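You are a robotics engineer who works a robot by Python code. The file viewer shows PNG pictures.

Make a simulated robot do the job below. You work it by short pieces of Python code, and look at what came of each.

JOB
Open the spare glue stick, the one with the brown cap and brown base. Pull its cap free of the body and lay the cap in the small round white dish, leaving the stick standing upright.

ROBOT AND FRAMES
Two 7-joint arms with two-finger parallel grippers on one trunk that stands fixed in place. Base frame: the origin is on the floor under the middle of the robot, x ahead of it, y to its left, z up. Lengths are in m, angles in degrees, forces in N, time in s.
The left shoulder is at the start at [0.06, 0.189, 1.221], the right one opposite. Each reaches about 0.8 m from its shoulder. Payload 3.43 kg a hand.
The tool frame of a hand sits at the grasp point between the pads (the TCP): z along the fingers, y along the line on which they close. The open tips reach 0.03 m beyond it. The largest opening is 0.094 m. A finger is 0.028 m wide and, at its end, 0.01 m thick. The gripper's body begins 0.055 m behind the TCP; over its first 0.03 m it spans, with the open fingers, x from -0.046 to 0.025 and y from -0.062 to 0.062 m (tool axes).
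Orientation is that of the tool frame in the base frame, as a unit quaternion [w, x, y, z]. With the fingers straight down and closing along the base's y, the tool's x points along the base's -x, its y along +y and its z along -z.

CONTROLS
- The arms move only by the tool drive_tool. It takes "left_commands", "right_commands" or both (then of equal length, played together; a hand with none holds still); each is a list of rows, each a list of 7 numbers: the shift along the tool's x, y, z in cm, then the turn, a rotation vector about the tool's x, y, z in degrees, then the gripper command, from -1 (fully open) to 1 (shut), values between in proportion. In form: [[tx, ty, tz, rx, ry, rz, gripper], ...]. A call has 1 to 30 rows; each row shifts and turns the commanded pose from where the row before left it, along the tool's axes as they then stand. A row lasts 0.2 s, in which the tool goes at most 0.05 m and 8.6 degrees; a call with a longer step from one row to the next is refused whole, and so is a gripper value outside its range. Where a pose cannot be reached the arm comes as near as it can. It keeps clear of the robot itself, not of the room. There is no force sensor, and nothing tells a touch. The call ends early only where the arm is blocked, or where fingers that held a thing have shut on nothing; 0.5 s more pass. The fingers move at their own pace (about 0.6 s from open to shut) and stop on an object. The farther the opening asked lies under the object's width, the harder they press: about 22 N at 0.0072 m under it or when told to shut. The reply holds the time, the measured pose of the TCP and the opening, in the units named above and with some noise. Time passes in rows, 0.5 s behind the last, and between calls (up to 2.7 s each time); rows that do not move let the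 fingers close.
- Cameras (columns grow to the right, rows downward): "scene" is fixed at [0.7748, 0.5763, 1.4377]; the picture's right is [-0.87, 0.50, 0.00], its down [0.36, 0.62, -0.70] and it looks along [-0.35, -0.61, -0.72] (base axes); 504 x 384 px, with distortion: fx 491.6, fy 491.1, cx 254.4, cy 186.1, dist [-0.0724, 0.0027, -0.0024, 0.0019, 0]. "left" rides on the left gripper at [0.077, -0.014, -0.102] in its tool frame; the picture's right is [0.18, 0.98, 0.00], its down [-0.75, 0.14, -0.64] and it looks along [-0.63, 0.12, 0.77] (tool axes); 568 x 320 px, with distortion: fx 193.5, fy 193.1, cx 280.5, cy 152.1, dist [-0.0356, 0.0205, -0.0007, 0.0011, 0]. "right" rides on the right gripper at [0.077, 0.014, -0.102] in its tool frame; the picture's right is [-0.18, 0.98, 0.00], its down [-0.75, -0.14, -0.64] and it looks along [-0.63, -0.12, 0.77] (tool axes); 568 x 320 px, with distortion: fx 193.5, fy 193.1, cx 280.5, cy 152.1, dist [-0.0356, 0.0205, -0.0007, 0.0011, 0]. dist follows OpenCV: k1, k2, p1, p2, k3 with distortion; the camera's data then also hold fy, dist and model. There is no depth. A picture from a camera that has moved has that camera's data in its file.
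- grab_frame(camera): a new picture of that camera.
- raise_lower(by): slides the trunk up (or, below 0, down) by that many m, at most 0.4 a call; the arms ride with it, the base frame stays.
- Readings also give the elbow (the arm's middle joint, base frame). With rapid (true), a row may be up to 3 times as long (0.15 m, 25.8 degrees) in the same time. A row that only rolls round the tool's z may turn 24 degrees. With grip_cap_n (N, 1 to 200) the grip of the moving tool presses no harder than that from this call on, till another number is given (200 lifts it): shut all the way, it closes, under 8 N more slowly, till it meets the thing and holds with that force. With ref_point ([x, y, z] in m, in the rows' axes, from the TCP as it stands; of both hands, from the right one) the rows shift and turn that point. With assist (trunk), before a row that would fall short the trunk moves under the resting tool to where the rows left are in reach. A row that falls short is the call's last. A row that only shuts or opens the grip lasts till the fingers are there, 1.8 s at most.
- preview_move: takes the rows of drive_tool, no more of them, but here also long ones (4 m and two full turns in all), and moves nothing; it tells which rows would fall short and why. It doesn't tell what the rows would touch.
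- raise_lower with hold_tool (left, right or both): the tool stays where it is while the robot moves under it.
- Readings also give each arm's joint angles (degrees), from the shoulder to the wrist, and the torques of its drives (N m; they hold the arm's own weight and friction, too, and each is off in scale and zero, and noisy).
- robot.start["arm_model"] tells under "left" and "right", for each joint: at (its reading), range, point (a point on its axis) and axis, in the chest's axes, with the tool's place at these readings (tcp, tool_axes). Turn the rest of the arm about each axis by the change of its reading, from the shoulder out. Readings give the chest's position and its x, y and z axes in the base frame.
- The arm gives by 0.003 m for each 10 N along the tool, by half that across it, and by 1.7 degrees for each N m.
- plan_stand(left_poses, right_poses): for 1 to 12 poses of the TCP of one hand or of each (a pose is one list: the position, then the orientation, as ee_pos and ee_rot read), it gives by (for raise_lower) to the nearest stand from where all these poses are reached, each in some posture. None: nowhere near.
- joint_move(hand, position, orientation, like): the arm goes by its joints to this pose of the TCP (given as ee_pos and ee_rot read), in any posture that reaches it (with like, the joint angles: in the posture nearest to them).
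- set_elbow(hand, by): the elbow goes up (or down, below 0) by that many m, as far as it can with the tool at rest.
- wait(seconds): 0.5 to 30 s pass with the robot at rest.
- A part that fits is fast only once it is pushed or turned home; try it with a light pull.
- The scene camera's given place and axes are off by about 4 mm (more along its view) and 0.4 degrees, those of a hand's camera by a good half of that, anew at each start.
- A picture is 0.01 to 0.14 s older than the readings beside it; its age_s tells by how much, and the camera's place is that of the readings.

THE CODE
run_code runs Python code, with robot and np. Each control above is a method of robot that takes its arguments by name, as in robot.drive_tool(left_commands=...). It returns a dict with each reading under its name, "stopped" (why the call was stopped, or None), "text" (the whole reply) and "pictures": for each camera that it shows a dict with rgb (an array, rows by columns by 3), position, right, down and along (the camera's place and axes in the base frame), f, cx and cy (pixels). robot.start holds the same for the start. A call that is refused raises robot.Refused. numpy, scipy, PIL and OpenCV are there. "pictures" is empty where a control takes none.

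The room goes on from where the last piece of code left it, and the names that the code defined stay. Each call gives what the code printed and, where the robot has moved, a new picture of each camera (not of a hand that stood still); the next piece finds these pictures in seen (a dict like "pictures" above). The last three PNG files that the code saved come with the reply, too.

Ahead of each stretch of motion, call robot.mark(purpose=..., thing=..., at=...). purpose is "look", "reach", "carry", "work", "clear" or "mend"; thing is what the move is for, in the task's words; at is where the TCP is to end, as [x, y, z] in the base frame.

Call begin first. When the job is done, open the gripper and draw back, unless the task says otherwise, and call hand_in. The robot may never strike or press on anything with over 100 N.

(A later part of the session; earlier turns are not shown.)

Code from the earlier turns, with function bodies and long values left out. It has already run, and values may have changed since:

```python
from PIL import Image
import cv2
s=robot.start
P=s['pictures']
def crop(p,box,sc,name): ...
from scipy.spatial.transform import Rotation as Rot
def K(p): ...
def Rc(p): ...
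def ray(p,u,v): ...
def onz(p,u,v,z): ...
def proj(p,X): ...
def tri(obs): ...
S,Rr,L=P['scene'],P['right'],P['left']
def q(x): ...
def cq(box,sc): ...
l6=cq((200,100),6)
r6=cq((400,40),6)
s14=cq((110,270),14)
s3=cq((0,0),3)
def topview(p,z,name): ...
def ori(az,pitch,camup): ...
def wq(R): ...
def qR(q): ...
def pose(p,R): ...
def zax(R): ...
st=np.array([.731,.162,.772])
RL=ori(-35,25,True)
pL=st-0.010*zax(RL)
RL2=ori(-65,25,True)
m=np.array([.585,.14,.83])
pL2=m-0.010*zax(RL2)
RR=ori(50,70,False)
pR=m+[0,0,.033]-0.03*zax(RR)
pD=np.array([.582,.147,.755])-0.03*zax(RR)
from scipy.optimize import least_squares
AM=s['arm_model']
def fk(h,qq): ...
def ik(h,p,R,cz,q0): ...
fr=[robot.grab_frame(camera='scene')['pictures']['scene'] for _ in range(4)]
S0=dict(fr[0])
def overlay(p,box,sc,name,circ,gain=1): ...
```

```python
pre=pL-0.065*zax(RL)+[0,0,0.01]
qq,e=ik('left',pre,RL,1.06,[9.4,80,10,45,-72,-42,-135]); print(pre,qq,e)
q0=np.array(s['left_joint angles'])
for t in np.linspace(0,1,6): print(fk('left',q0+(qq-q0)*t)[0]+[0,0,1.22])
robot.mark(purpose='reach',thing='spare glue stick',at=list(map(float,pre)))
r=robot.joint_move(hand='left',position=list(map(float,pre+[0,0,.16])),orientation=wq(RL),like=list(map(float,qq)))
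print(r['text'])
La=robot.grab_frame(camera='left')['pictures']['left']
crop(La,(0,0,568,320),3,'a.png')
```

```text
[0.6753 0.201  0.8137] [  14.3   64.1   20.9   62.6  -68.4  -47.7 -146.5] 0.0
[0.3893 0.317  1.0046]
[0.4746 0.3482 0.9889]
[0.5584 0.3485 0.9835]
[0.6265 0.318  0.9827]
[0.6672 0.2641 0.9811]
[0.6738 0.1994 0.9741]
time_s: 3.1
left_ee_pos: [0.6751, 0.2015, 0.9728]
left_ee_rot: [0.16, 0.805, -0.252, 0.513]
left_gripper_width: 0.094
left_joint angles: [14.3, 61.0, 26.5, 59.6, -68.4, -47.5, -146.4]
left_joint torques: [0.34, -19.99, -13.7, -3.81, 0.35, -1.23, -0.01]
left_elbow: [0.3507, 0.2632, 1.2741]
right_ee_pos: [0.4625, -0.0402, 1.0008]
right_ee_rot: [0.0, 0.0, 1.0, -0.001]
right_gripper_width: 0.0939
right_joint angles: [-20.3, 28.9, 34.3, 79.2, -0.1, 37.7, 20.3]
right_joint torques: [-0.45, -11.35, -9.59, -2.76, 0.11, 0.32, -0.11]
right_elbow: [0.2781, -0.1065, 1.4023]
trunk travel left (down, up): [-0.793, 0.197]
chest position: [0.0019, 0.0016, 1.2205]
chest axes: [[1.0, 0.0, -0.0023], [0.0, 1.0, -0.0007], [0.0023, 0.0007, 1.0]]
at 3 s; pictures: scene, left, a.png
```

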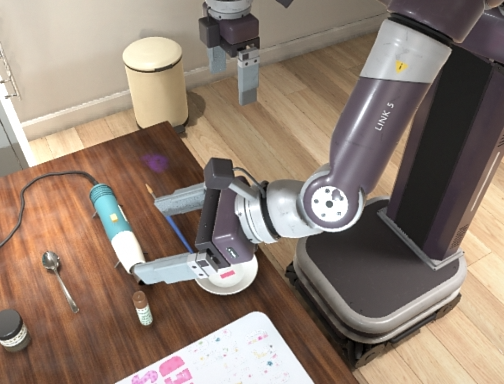

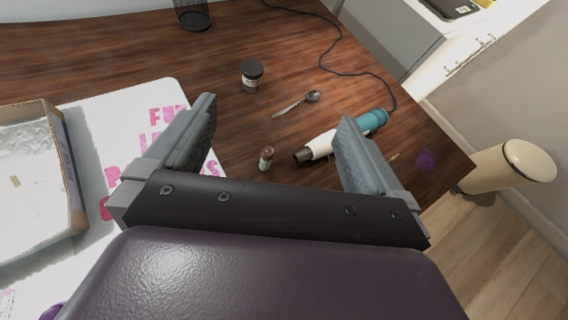

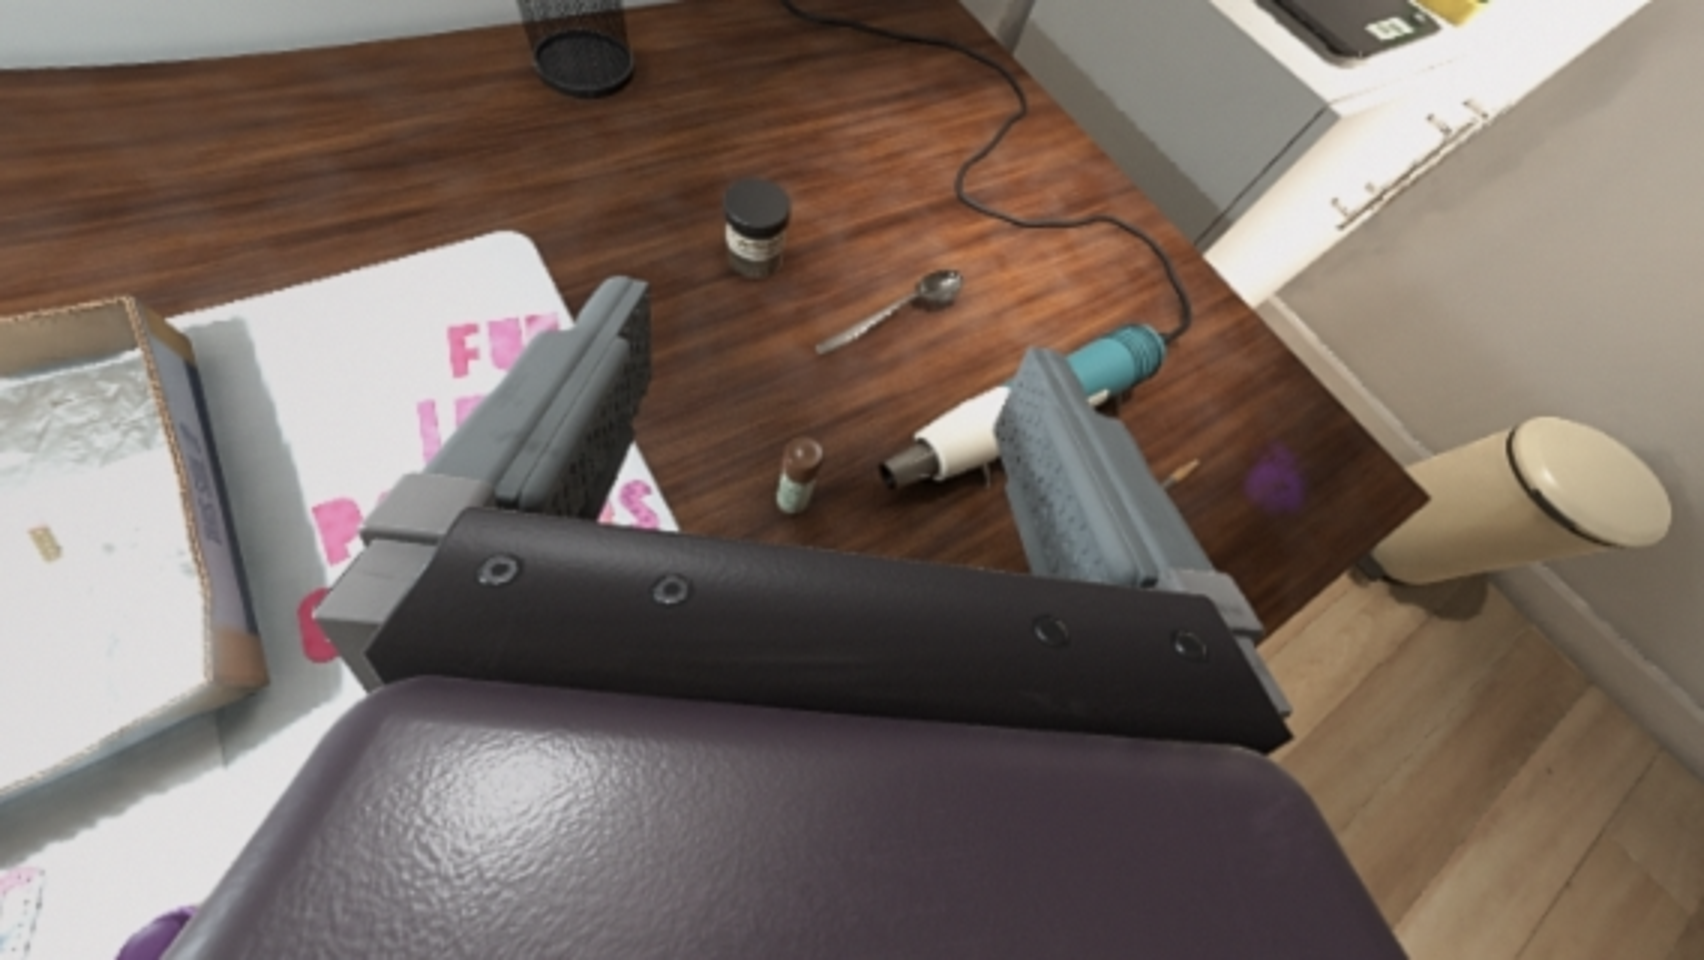

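```python
print(tri([(S,*s14(402,362)),(La,*s3(804,452))]))
r=robot.raise_lower(by=-0.16); print(r['text'])
def grab(c,n=3):
    fr=[robot.grab_frame(camera=c)['pictures'][c] for _ in range(n)]
    p=dict(fr[0]); p['rgb']=np.mean([f['rgb'] for f in fr],0).astype(np.uint8)
    for k in ('position','right','down','along'): p[k]=np.mean([f[k] for f in fr],0)
    return p
Lb=grab('left')
u,v=proj(Lb,[.731,.162,.78])[0].astype(int); bx=(u-50,v-50,u+50,v+50); print(bx)
overlay(Lb,bx,10,'a.png',[([.731,.162,z],.0095) for z in (.74,.749,.799,.82)],1.5)
```

```text
(array([0.7312, 0.1622, 0.8206]), [np.float64(0.00039593878022035726), np.float64(0.00039593878022047127)])
time_s: 6.0
left_ee_pos: [0.6752, 0.2021, 0.8155]
left_ee_rot: [0.16, 0.805, -0.252, 0.513]
left_gripper_width: 0.094
left_joint angles: [14.3, 62.5, 23.4, 61.8, -67.9, -47.8, -147.1]
left_joint torques: [0.2, -19.51, -14.87, -4.61, 0.27, -1.13, 0.05]
left_elbow: [0.3508, 0.2642, 1.1125]
right_ee_pos: [0.4617, -0.0401, 0.8434]
right_ee_rot: [0.0, 0.0, 1.0, -0.001]
right_gripper_width: 0.0939
right_joint angles: [-20.4, 28.2, 36.0, 78.0, -0.1, 37.8, 20.4]
right_joint torques: [-0.32, -11.0, -9.54, -2.97, 0.11, 0.27, -0.12]
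right_elbow: [0.2784, -0.1091, 1.2384]
trunk travel left (down, up): [-0.633, 0.357]
chest position: [0.0037, 0.0007, 1.0623]
chest axes: [[1.0, 0.0, -0.0021], [0.0, 1.0, -0.0007], [0.0021, 0.0007, 1.0]]
(np.int64(231), np.int64(48), np.int64(331), np.int64(148))
at 6 s; pictures: scene, right, left, a.png
```

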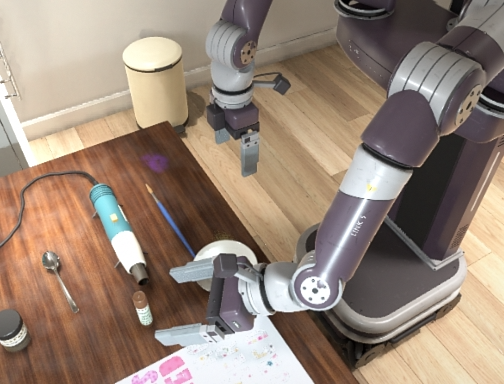

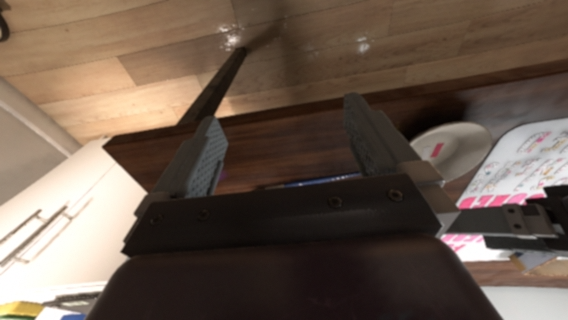

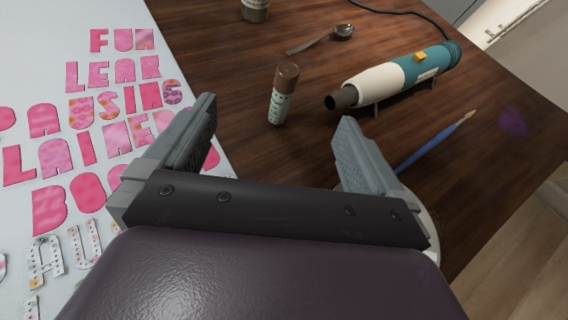

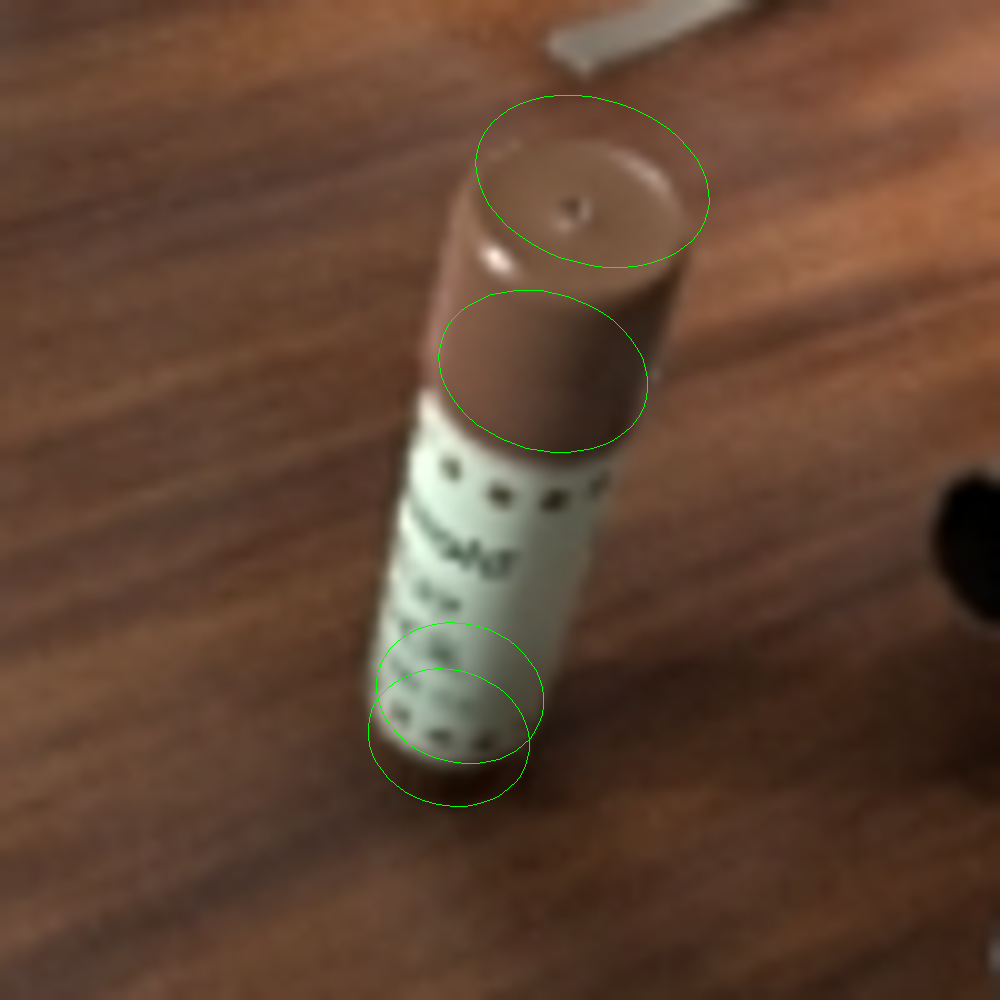

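```python
c10=cq((231,48),10)
print(tri([(S,*s14(402,368)),(La,*s3(804,452)),(Lb,*c10(572,212))]))
def tool(r,h): return np.array(r[h+'_ee_pos']),qR(r[h+'_ee_rot'])
def fingers(p,r,h,name,box=(140,60,420,220),sc=6,gain=1.5):
    im=np.array(Image.fromarray(np.clip(p['rgb']*gain,0,255).astype(np.uint8)).crop(box).resize(((box[2]-box[0])*sc,(box[3]-box[1])*sc),Image.BICUBIC))
    t,R=tool(r,h); w=r[h+'_gripper_width']/2
    for sg in (1,-1):
        X=t+R.apply([[.014,sg*w,-.04],[.014,sg*w,.03],[-.014,sg*w,.03],[-.014,sg*w,-.04]])
        uv=(proj(p,X)-box[:2]+.5)*sc-.5; cv2.polylines(im,[uv.round().astype(np.int32)],True,(0,255,0),1)
    Image.fromarray(im).save(name)
fingers(Lb,r,'left','a.png'); fingers(seen['right'],r,'right','b.png',gain=2.)
def path(p0,R0,p1,R1,n,via=None,ease=True):
    out=[]; dv=(R0.inv()*R1).as_rotvec()
    ctrl=[np.array(p0,float)]+[np.array(v,float) for v in (via or [])]+[np.array(p1,float)]
    for i in range(1,n+1):
        t=i/n; t=(0.5*t+0.5*(3*t*t-2*t**3)) if ease else t
        c=ctrl
        while len(c)>1: c=[a*(1-t)+b*t for a,b in zip(c,c[1:])]
        out.append((c[0],R0*Rot.from_rotvec(dv*t)))
    return out
def rows(p0,R0,poses,g):
    g=np.broadcast_to(g,len(poses)); out=[]
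    for (p,R),gg in zip(poses,g):
        out.append([*map(float,R0.inv().apply(p-p0)*100),*map(float,(R0.inv()*R).as_rotvec(degrees=True)),float(gg)]); p0,R0=p,R
    return out
def gw(w): return 1-2*w/0.094
st=np.array([.7305,.163,.771]); pL=st-0.012*zax(RL)
p0,R0=tool(r,'left')
rw=rows(p0,R0,path(p0,R0,pL,RL,7),[gw(.07)]+[gw(.048)]*6)
print(robot.preview_move(left_commands=rw)['text'])
```

```text
(array([0.7318, 0.1615, 0.817 ]), [np.float64(0.0009787903564070829), np.float64(0.0011579184066257187), np.float64(0.0014086636904587903)])
every row is in reach
at 6 s; pictures: scene, a.png, b.png
```

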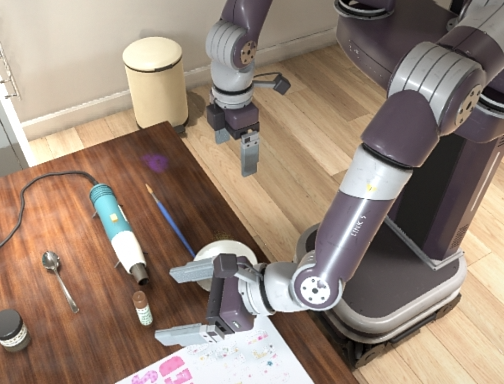

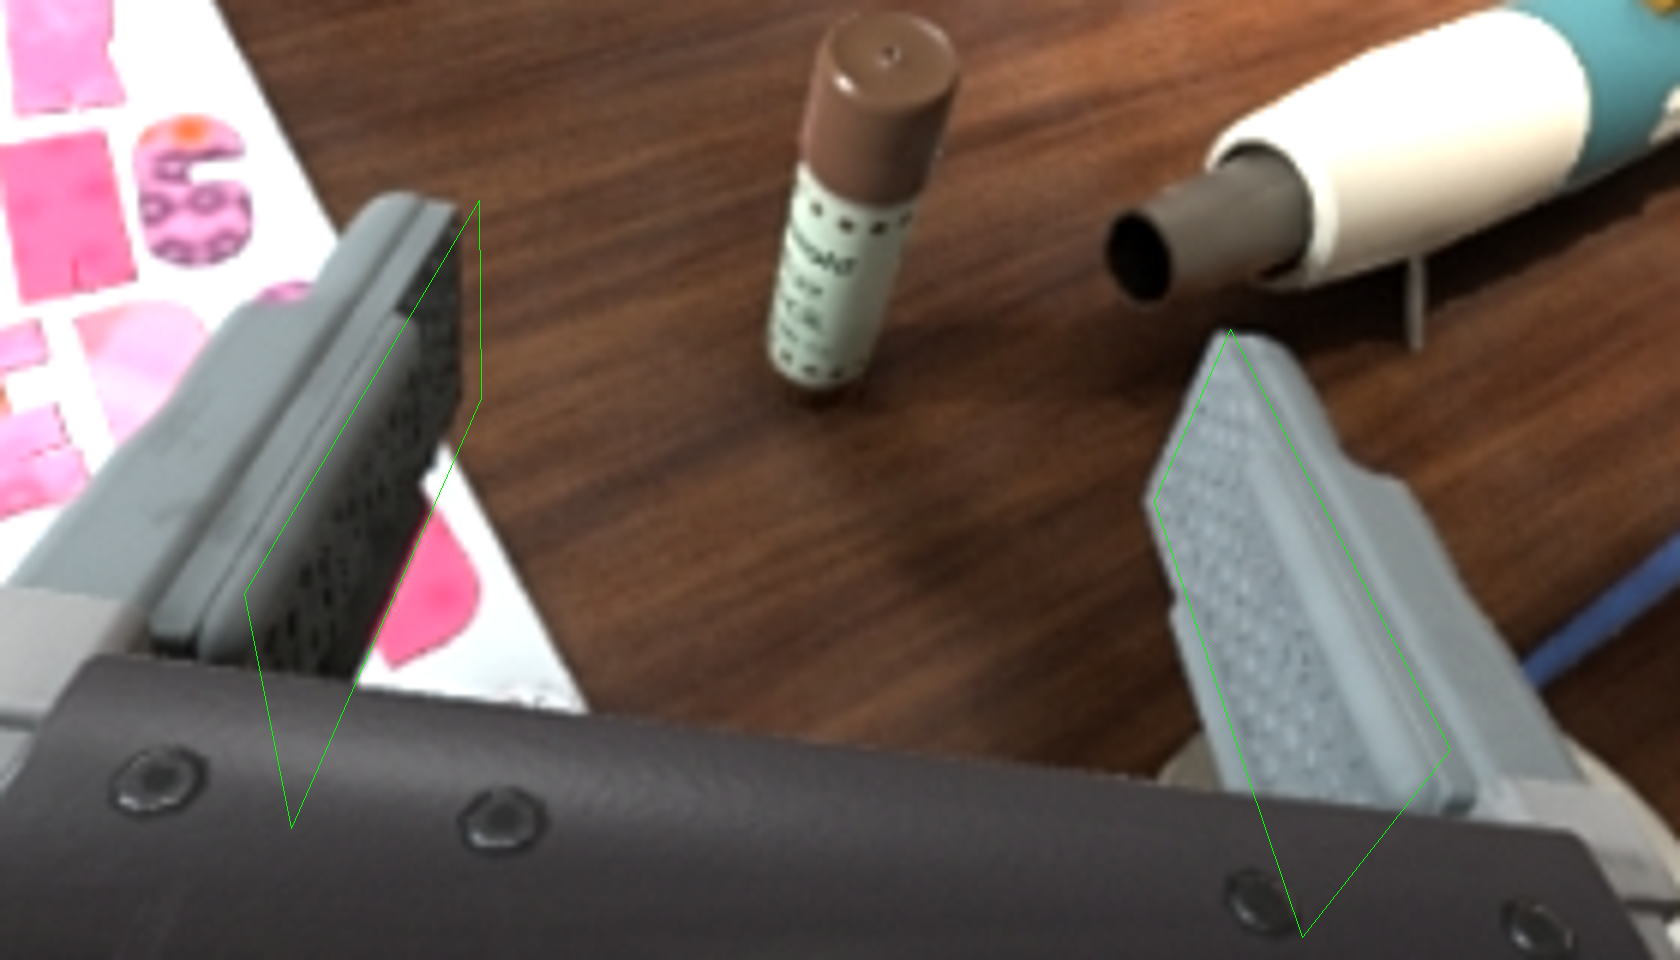

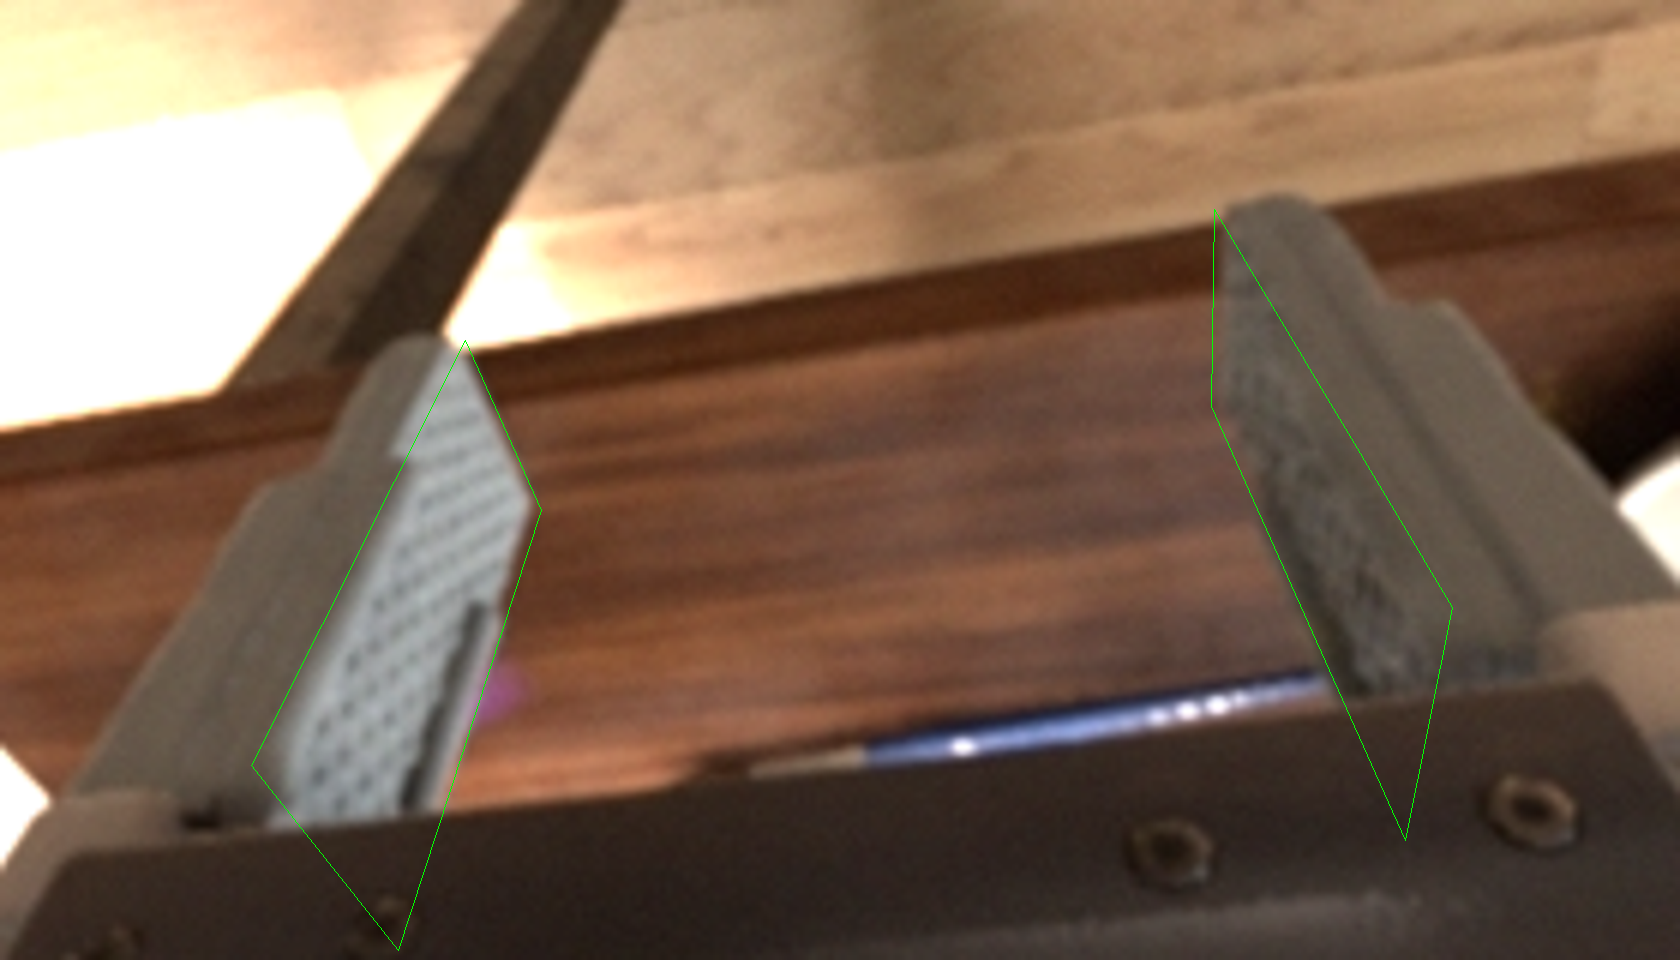

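```python
st=np.array([.7308,.1613,.772]); pL=st-0.010*zax(RL)
rw=rows(p0,R0,path(p0,R0,pL,RL,7),[gw(.065)]+[gw(.046)]*6)
robot.mark(purpose='reach',thing='spare glue stick',at=list(map(float,pL)))
r=robot.drive_tool(left_commands=rw); print(pL,r['text'])
Lc=grab('left')
u,v=map(int,proj(Lc,[.731,.162,.78])[0]); bx=(u-70,v-60,u+70,v+60); print(bx)
overlay(Lc,bx,8,'a.png',[([*st[:2],z],.01) for z in (.74,.749,.798,.818)],1.5)
fingers(Lc,r,'left','b.png')
```

```text
[0.7234 0.1665 0.7762] time_s: 7.8
left_ee_pos: [0.7229, 0.1652, 0.7738]
left_ee_rot: [0.163, 0.805, -0.253, 0.512]
left_gripper_width: 0.0458
left_joint angles: [9.3, 80.2, 13.5, 45.5, -71.2, -42.0, -136.9]
left_joint torques: [0.34, -21.59, -14.55, -4.68, 0.43, -0.99, -0.03]
left_elbow: [0.3689, 0.2396, 1.0433]
right_ee_pos: [0.4615, -0.0407, 0.8412]
right_ee_rot: [0.0, 0.0, 1.0, -0.001]
right_gripper_width: 0.0939
right_joint angles: [-20.3, 28.3, 36.0, 77.9, -0.1, 37.7, 20.4]
right_joint torques: [-0.46, -11.05, -9.67, -2.75, 0.14, 0.32, -0.11]
right_elbow: [0.2814, -0.1062, 1.2404]
left joints allow a turn about the tool's z of: [60.0, -310.0]
trunk travel left (down, up): [-0.633, 0.357]
chest position: [0.0042, 0.0006, 1.0623]
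chest axes: [[1.0, 0.0, -0.0026], [0.0, 1.0, -0.0006], [0.0026, 0.0006, 1.0]]
(209, 67, 349, 187)
at 8 s; pictures: scene, left, a.png, b.png
```

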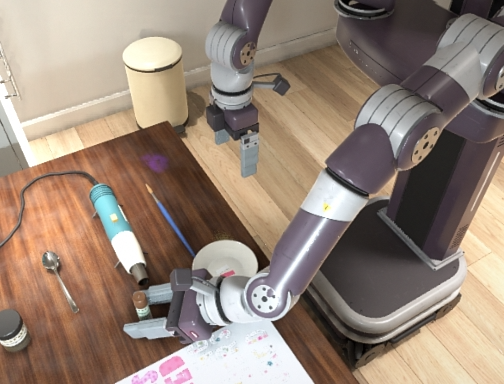

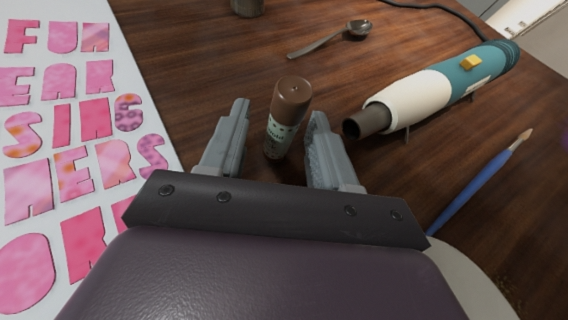

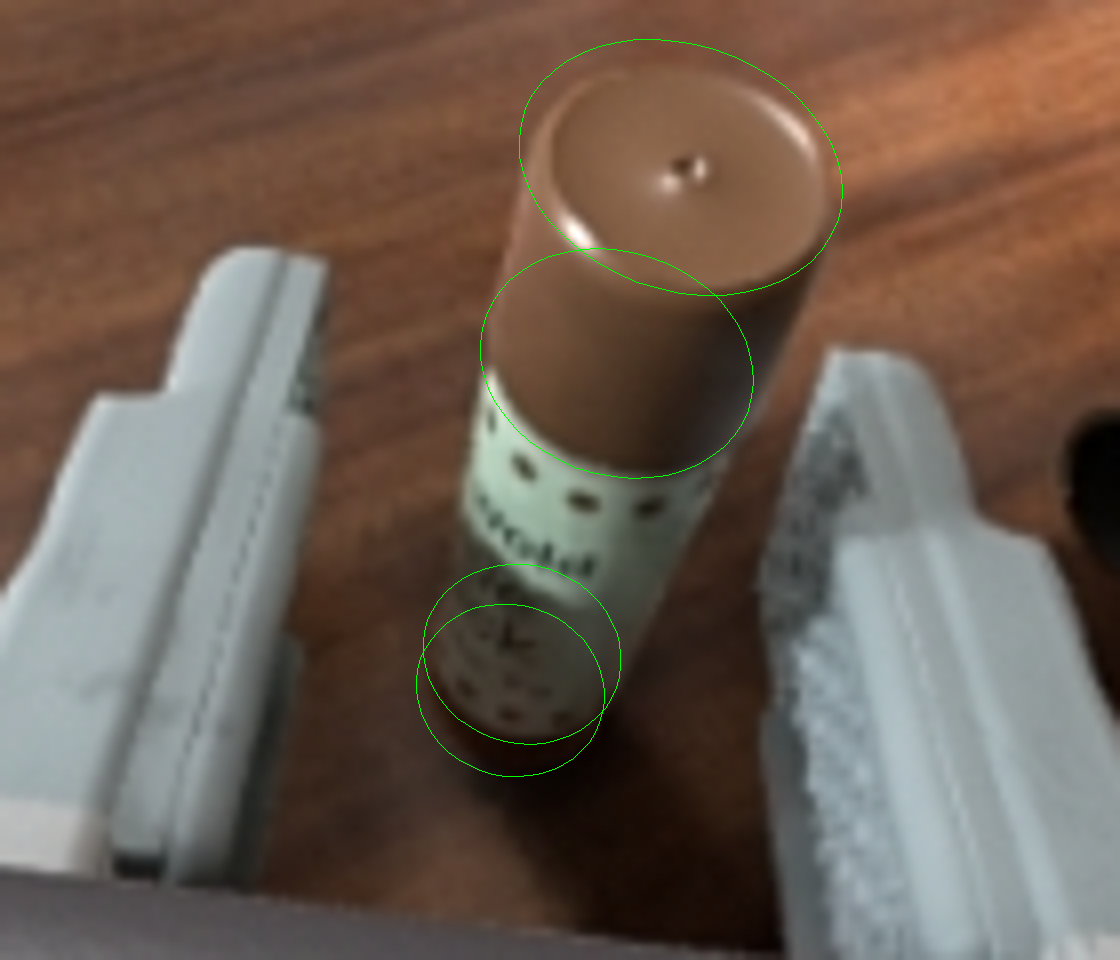

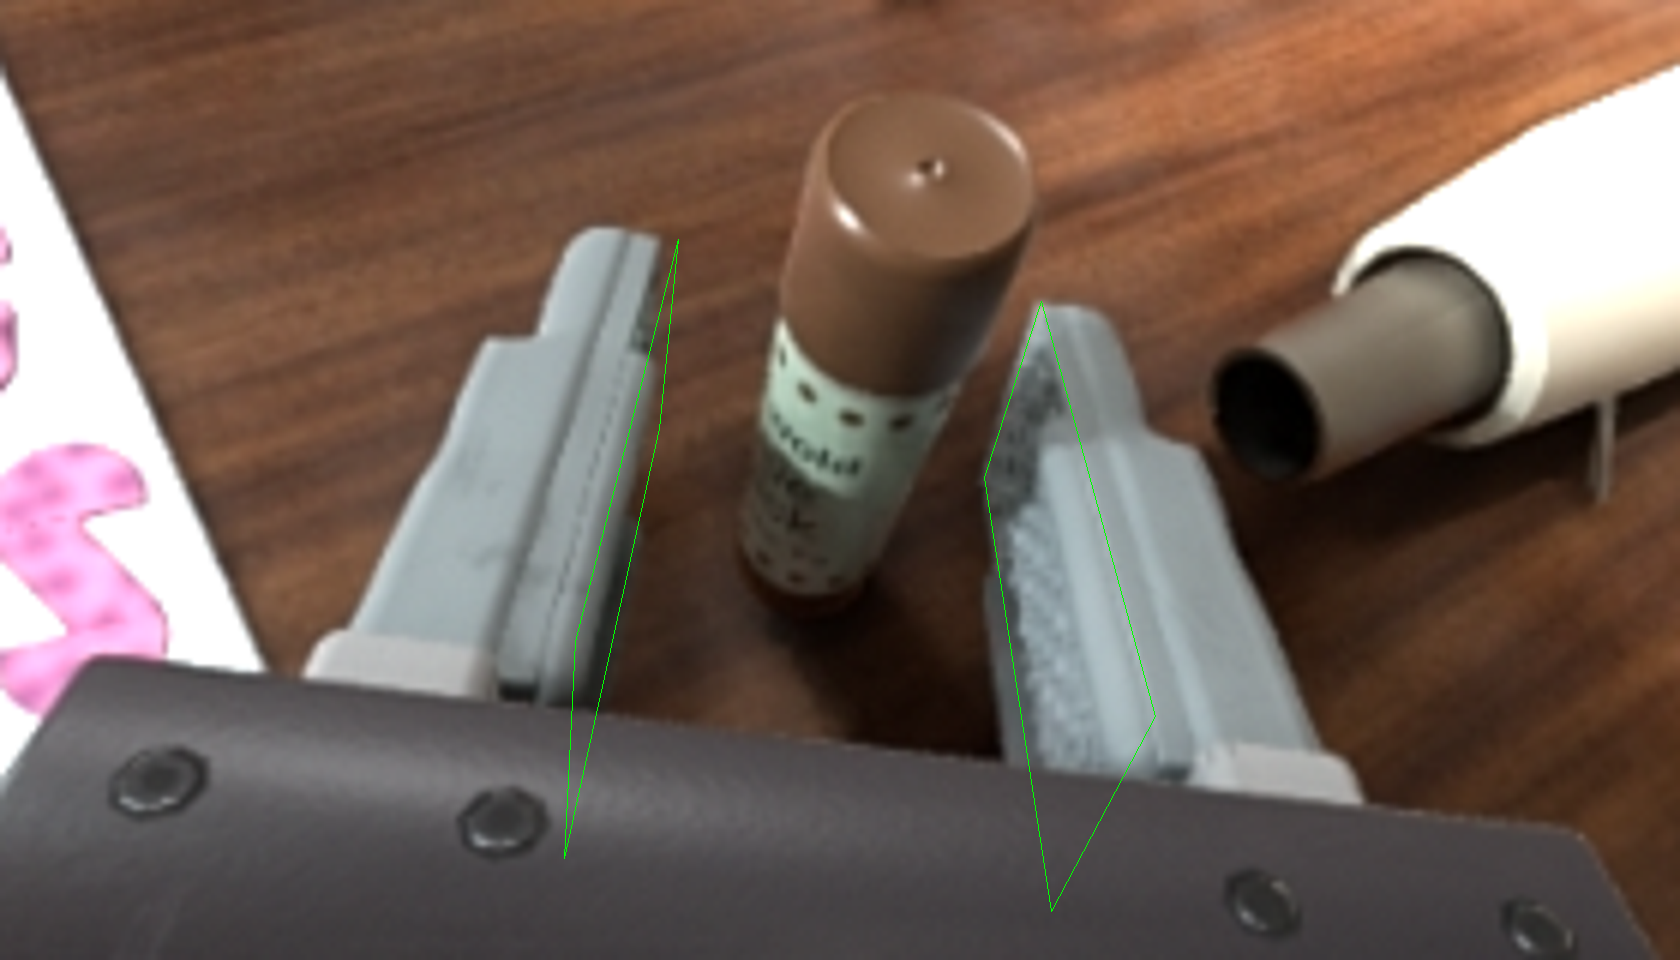

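```python
cL=pL+(pre-p0); cRL=RL*(R0.inv()*RL)
r=robot.drive_tool(left_commands=[[0]*6+[gw(.028)],[0]*6+[1]]); print(r['text'])
Ld=grab('left'); rg=r
overlay(Ld,bx,8,'a.png',[([*st[:2],z],.01) for z in (.74,.749,.798,.818)],1.5)
gp,gR=tool(r,'left'); print(gR.as_matrix(), RL.as_matrix())
base_t=gR.inv().apply(np.array([*st[:2],.74])-gp); base_t[1]=0; print(base_t)
mb=np.array([.583,.143,.795]); RL2=ori(-70,25,True); pL2=mb-RL2.apply(base_t)
RR=ori(55,70,False); pR=mb+[0,0,.071]-0.023*zax(RR); preR=pR-0.04*zax(RR); print(pL2,pR,preR,pR+.03*zax(RR))
cR=np.array([.462,-.040,.841]); cRR=ori(0,90,False)
n=15
lw=rows(cL,RL,path(cL,RL,pL2,RL2,n,via=[cL+[0,0,.06],cL+[-.01,0,.06]]),1)
rr=rows(cR,cRR,path(cR,cRR,preR,RR,n,via=[cR+[.02,.04,.11]]),np.linspace(-1,gw(.044),n))
print(robot.preview_move(left_commands=lw+[[0]*6+[1]]*4,right_commands=rr+rows(preR,RR,path(preR,RR,pR,RR,4),gw(.044)))['text'])
print(np.abs(np.array(lw)).max(0),np.abs(np.array(rr)).max(0))
```

```text
time_s: 8.8
left_ee_pos: [0.7234, 0.1661, 0.7734]
left_ee_rot: [0.162, 0.804, -0.257, 0.511]
left_gripper_width: 0.0211
left_joint angles: [9.4, 80.5, 13.3, 45.3, -71.9, -42.2, -136.8]
left_joint torques: [0.04, -20.72, -14.17, -4.48, 0.32, -0.93, 0.01]
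left_elbow: [0.3669, 0.2399, 1.0425]
right_ee_pos: [0.4614, -0.0407, 0.8412]
right_ee_rot: [0.0, 0.0, 1.0, -0.001]
right_gripper_width: 0.0939
right_joint angles: [-20.3, 28.3, 36.0, 77.9, -0.1, 37.7, 20.4]
right_joint torques: [-0.53, -11.18, -9.77, -2.75, 0.11, 0.3, -0.1]
right_elbow: [0.2814, -0.1062, 1.2404]
left joints allow a turn about the tool's z of: [60.0, -310.0]
trunk travel left (down, up): [-0.633, 0.357]
chest position: [0.0041, 0.0006, 1.0623]
chest axes: [[1.0, 0.0, -0.0024], [0.0, 1.0, -0.0007], [0.0024, 0.0007, 1.0]]
[[ 0.3455 -0.5789  0.7385]
 [-0.2477 -0.8154 -0.5232]
 [ 0.9051 -0.0022 -0.4252]] [[ 0.3462 -0.5736  0.7424]
 [-0.2424 -0.8192 -0.5198]
 [ 0.9063 -0.     -0.4226]]
[-0.0265  0.      0.0222]
[0.58   0.1514 0.8284] [0.5785 0.1366 0.8876] [0.5706 0.1253 0.9252] [0.5844 0.145  0.8594]
every row is in reach
[0.7431 1.8266 0.6809 2.641  0.     1.2315 1.    ] [1.7796 0.9176 1.1238 0.799  1.5348 4.5312 1.    ]
at 9 s; pictures: scene, left, a.png
```

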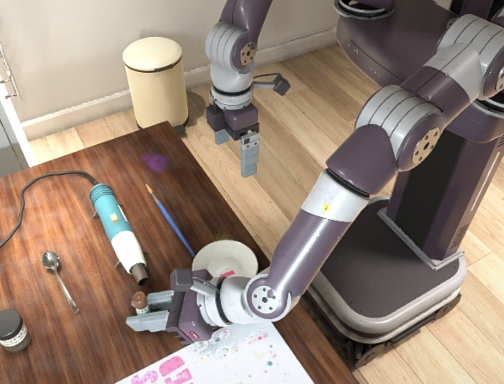

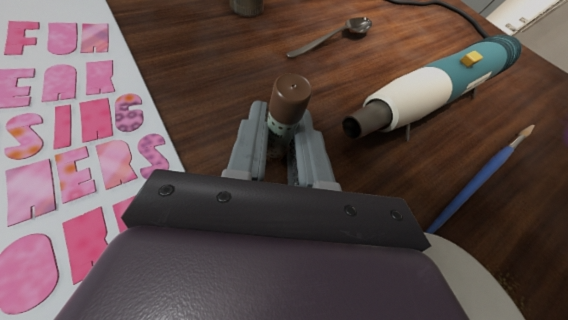

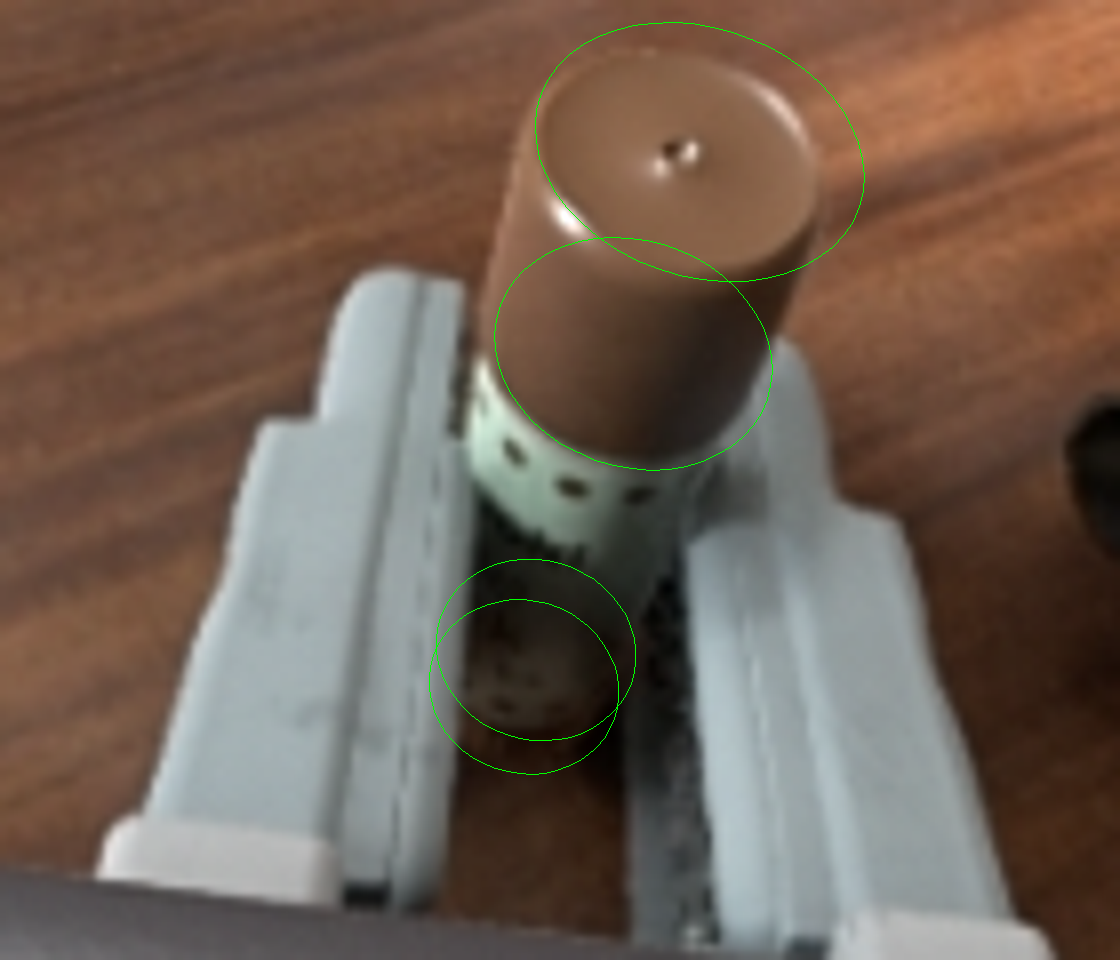

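```python
n=12
lw=rows(cL,RL,path(cL,RL,pL2,RL2,n,via=[cL+[0,0,.06],cL+[-.01,0,.06]]),1)
rr=rows(cR,cRR,path(cR,cRR,preR,RR,n,via=[cR+[.02,.04,.11]]),np.linspace(-1,gw(.044),n+1)[1:])
robot.mark(purpose='carry',thing='spare glue stick',at=list(map(float,pL2)))
r=robot.drive_tool(left_commands=lw,right_commands=rr); print(r['text'])
Le,Re,Se=grab('left'),grab('right'),grab('scene')
up_t=gR.inv().apply([0,0,1])
def stickpts(r,hs=(0,.009,.058,.078)):
    t,R=tool(r,'left'); return [t+R.apply(base_t+h*up_t) for h in hs]
sp=stickpts(r); print(sp)
def around(p,X,hw,hh):
    u,v=map(int,proj(p,X)[0]); return (u-hw,v-hh,u+hw,v+hh)
overlay(Le,(190,0,390,180),6,'a.png',[(x,.0105) for x in sp],1.3)
overlay(Re,around(Re,sp[2],90,70),7,'b.png',[(x,.0105) for x in sp],1.5)
overlay(Se,around(Se,sp[3],90,90),6,'c.png',[(x,.0105) for x in sp],1.)
```

```text
time_s: 11.9
left_ee_pos: [0.5774, 0.1535, 0.8296]
left_ee_rot: [0.309, 0.691, -0.484, 0.44]
left_gripper_width: 0.0211
left_joint angles: [16.9, 60.9, 20.3, 67.1, -101.3, -67.4, -145.5]
left_joint torques: [0.2, -19.73, -13.02, -3.19, 0.45, -1.11, -0.04]
left_elbow: [0.3506, 0.2744, 1.1294]
right_ee_pos: [0.5698, 0.1256, 0.9249]
right_ee_rot: [0.154, -0.454, 0.874, 0.079]
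right_gripper_width: 0.0439
right_joint angles: [-28.7, 46.3, 19.8, 49.6, 11.9, 46.8, -33.0]
right_joint torques: [-0.58, -15.15, -11.12, -4.17, 0.3, -0.13, -0.08]
right_elbow: [0.2995, -0.0561, 1.2066]
left joints allow a turn about the tool's z of: [30.0, -320.0]
right joints allow a turn about the tool's z of: [200.0, -140.0]
trunk travel left (down, up): [-0.633, 0.357]
chest position: [0.0042, 0.001, 1.0623]
chest axes: [[1.0, 0.0, -0.0025], [0.0, 1.0, -0.0011], [0.0025, 0.0011, 1.0]]
[array([0.5804, 0.1451, 0.7962]), array([0.5804, 0.1451, 0.8052]), array([0.5805, 0.1453, 0.8542]), array([0.5806, 0.1454, 0.8742])]
at 12 s; pictures: scene, right, left, a.png, b.png, c.png
```

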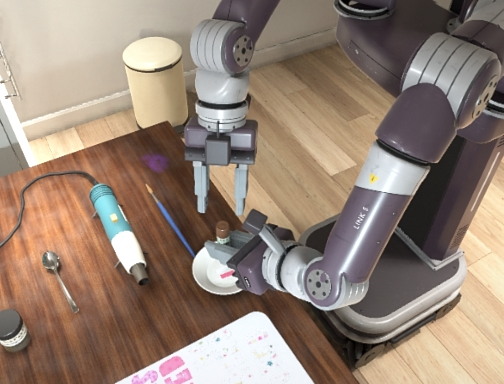

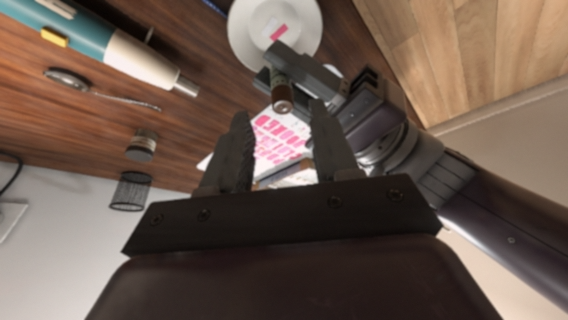

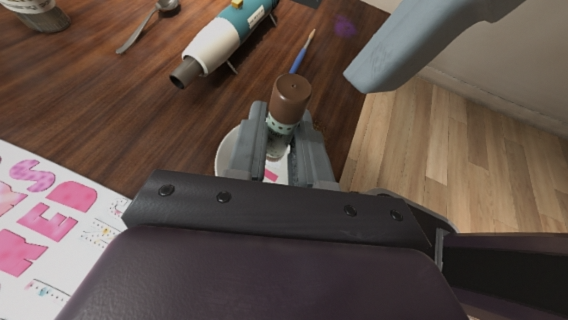

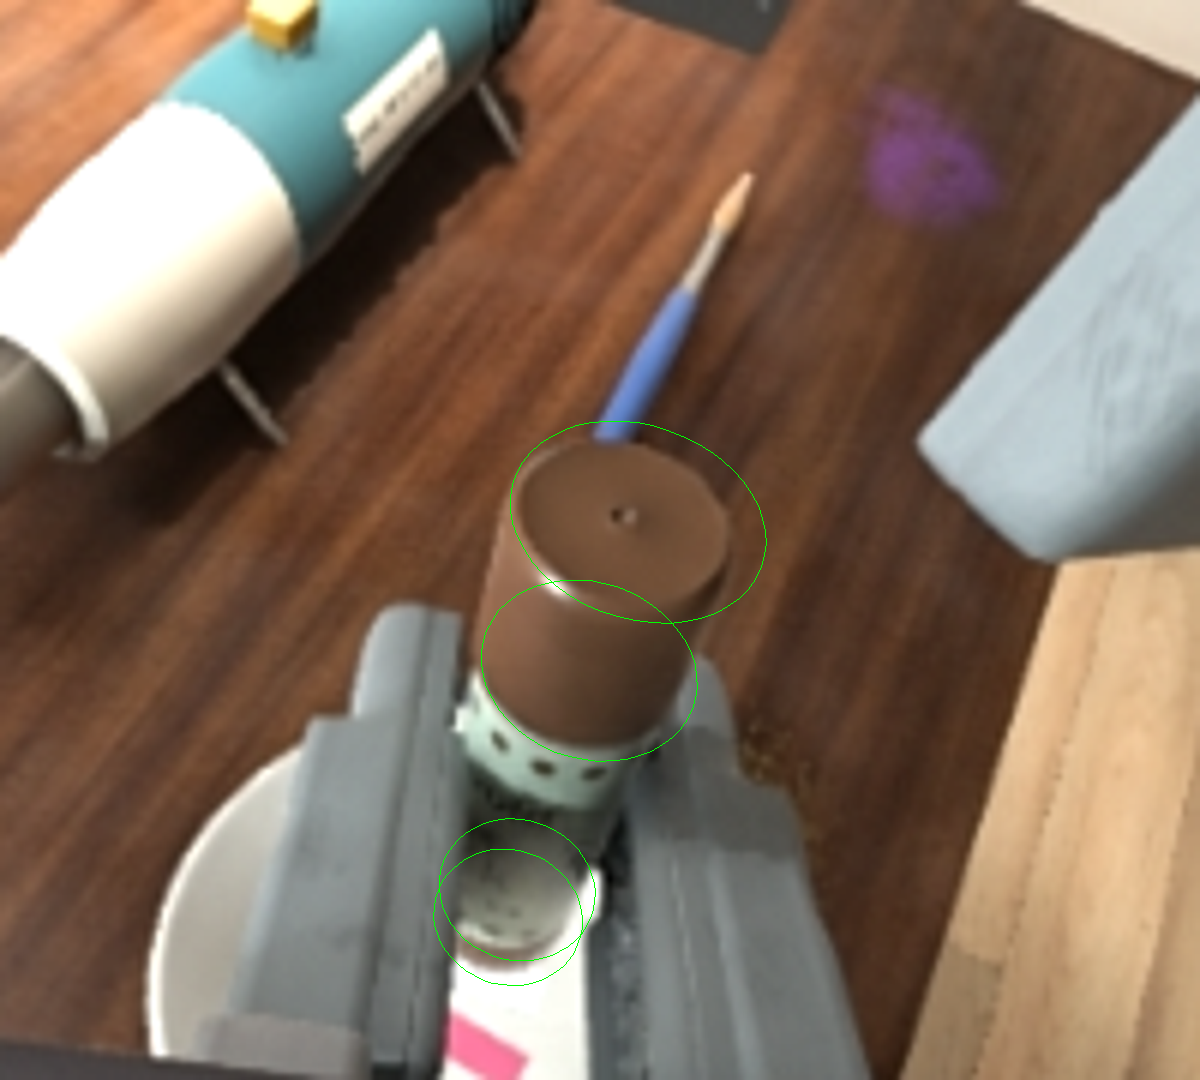

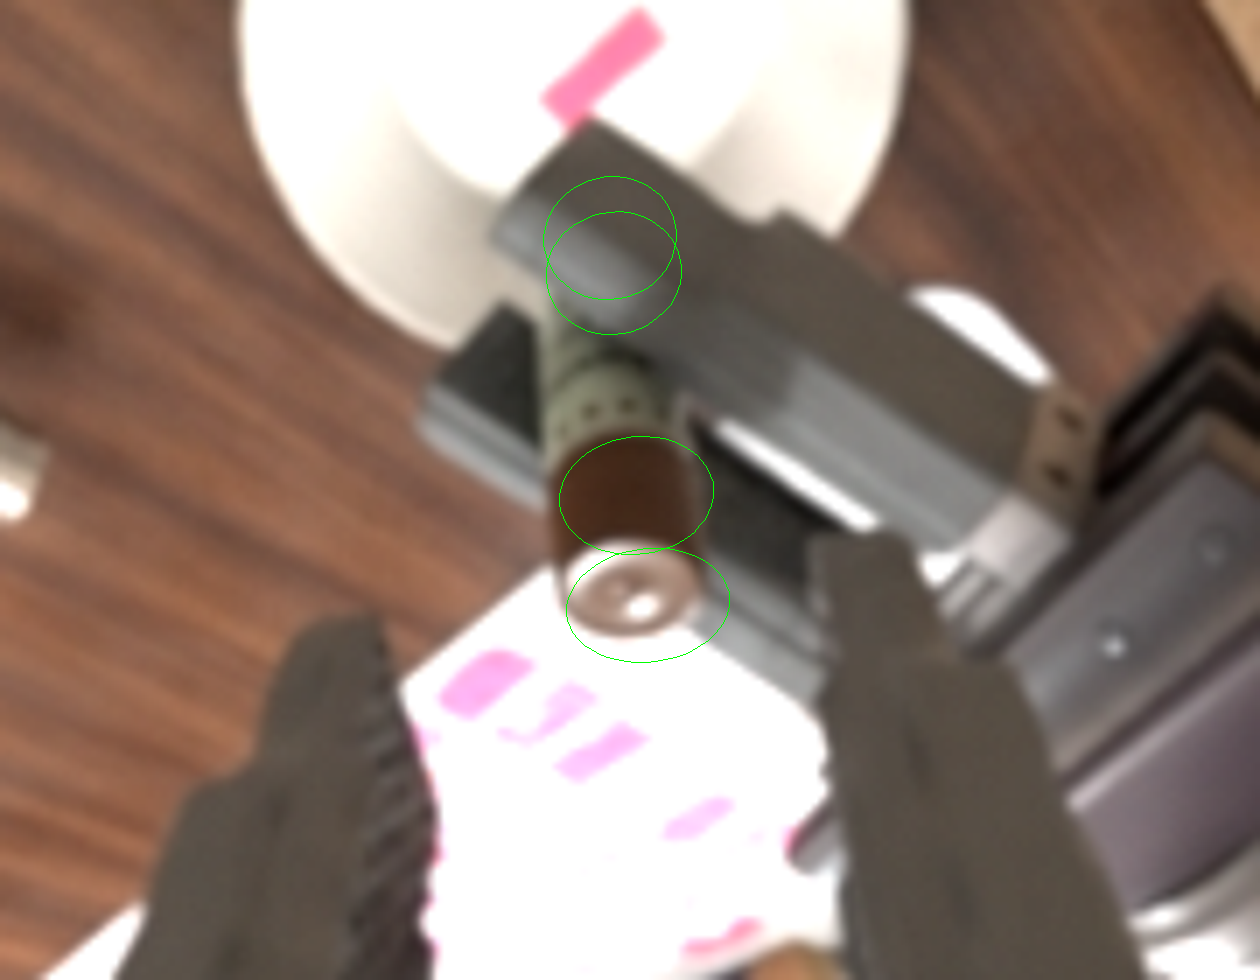

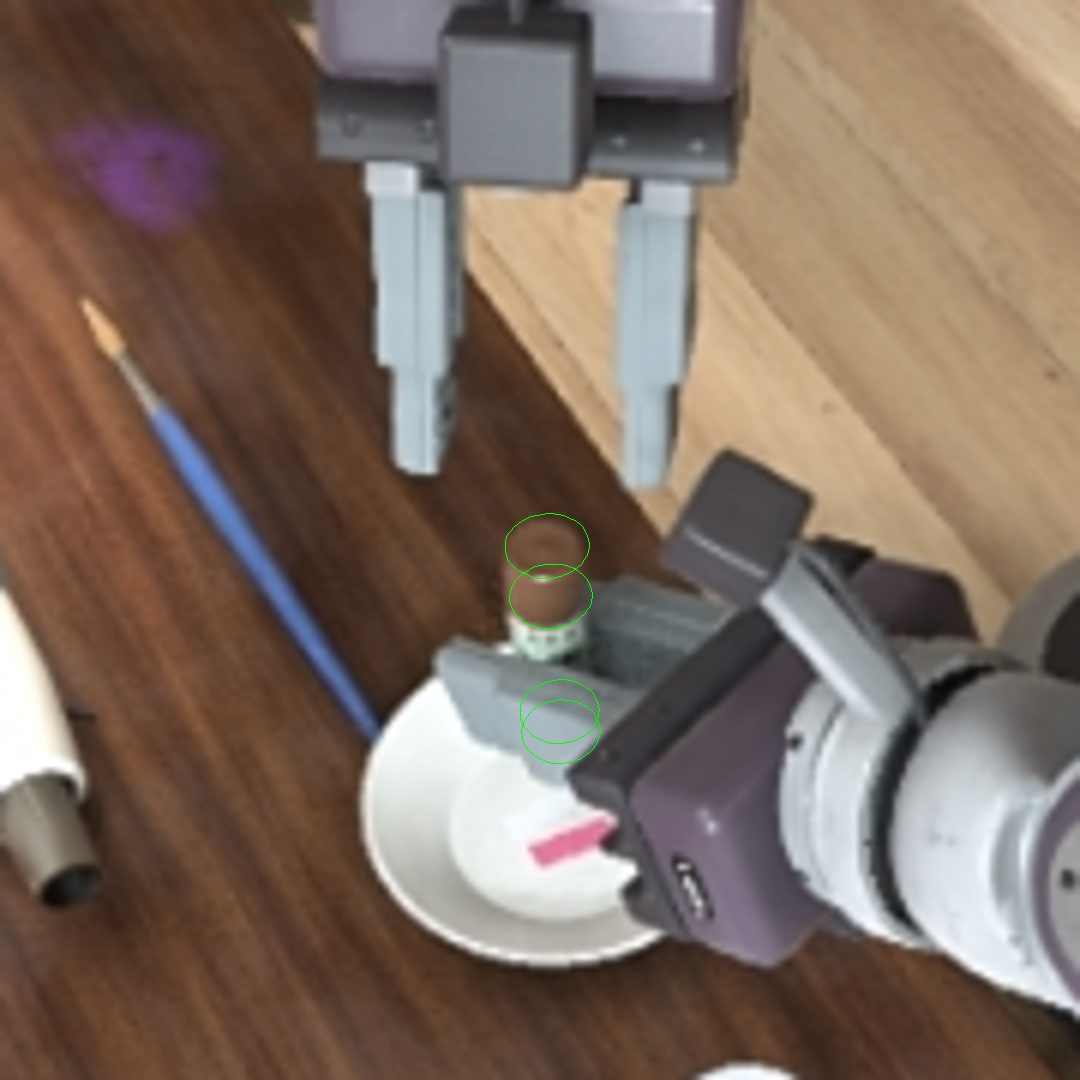

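```python
g=robot.grab_frame(camera='left'); print(g['text'], g.keys())
eL=cq((190,0),6); eR=cq(around(Re,sp[2],90,70),7); eS=cq(around(Se,sp[3],90,90),6)
print(tri([(Le,*eL(623,516)),(Re,*eR(631,592)),(Se,*eS(545,545))]))
print(tri([(Le,*eL(623,516)),(Re,*eR(631,592))]))
# tool pose from camera pose
def camtool(h):
    p=P[h]; t,R=tool(s,h); return R.inv().apply(p['position']-t), R.inv()*Rot.from_matrix(Rc(p).T)
def toolfrom(p,h):
    o,Q=camtool(h); R=Rot.from_matrix(Rc(p).T)*Q.inv(); return p['position']-R.apply(o),R
print(toolfrom(Le,'left')[0],toolfrom(Re,'right')[0],toolfrom(Ld,'left')[0],toolfrom(Lc,'left')[0])
print('pink',tri([(S0,*cq((180,225),10)(476,493)),(Re,*eR(603,68)),(Rr,q(1160),q(294))]))
```

```text
taken dict_keys(['stopped', 'text', 'taken', 'pictures'])
(array([0.5813, 0.1437, 0.8723]), [np.float64(0.0008628520781625576), np.float64(0.0003696205746274259), np.float64(0.0009786417558936725)])
(array([0.582 , 0.1437, 0.8717]), [np.float64(0.0002450473349120557), np.float64(0.0002450473349119482)])
[0.5776 0.153  0.8306] [0.5694 0.1249 0.9246] [0.7243 0.1656 0.7733] [0.7235 0.1649 0.7752]
pink (array([0.5797, 0.1471, 0.7463]), [np.float64(0.00028288050035199785), np.float64(0.0012873260869190697), np.float64(0.001187214103364985)])
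at 12 s; pictures: none, as the robot has not moved
```

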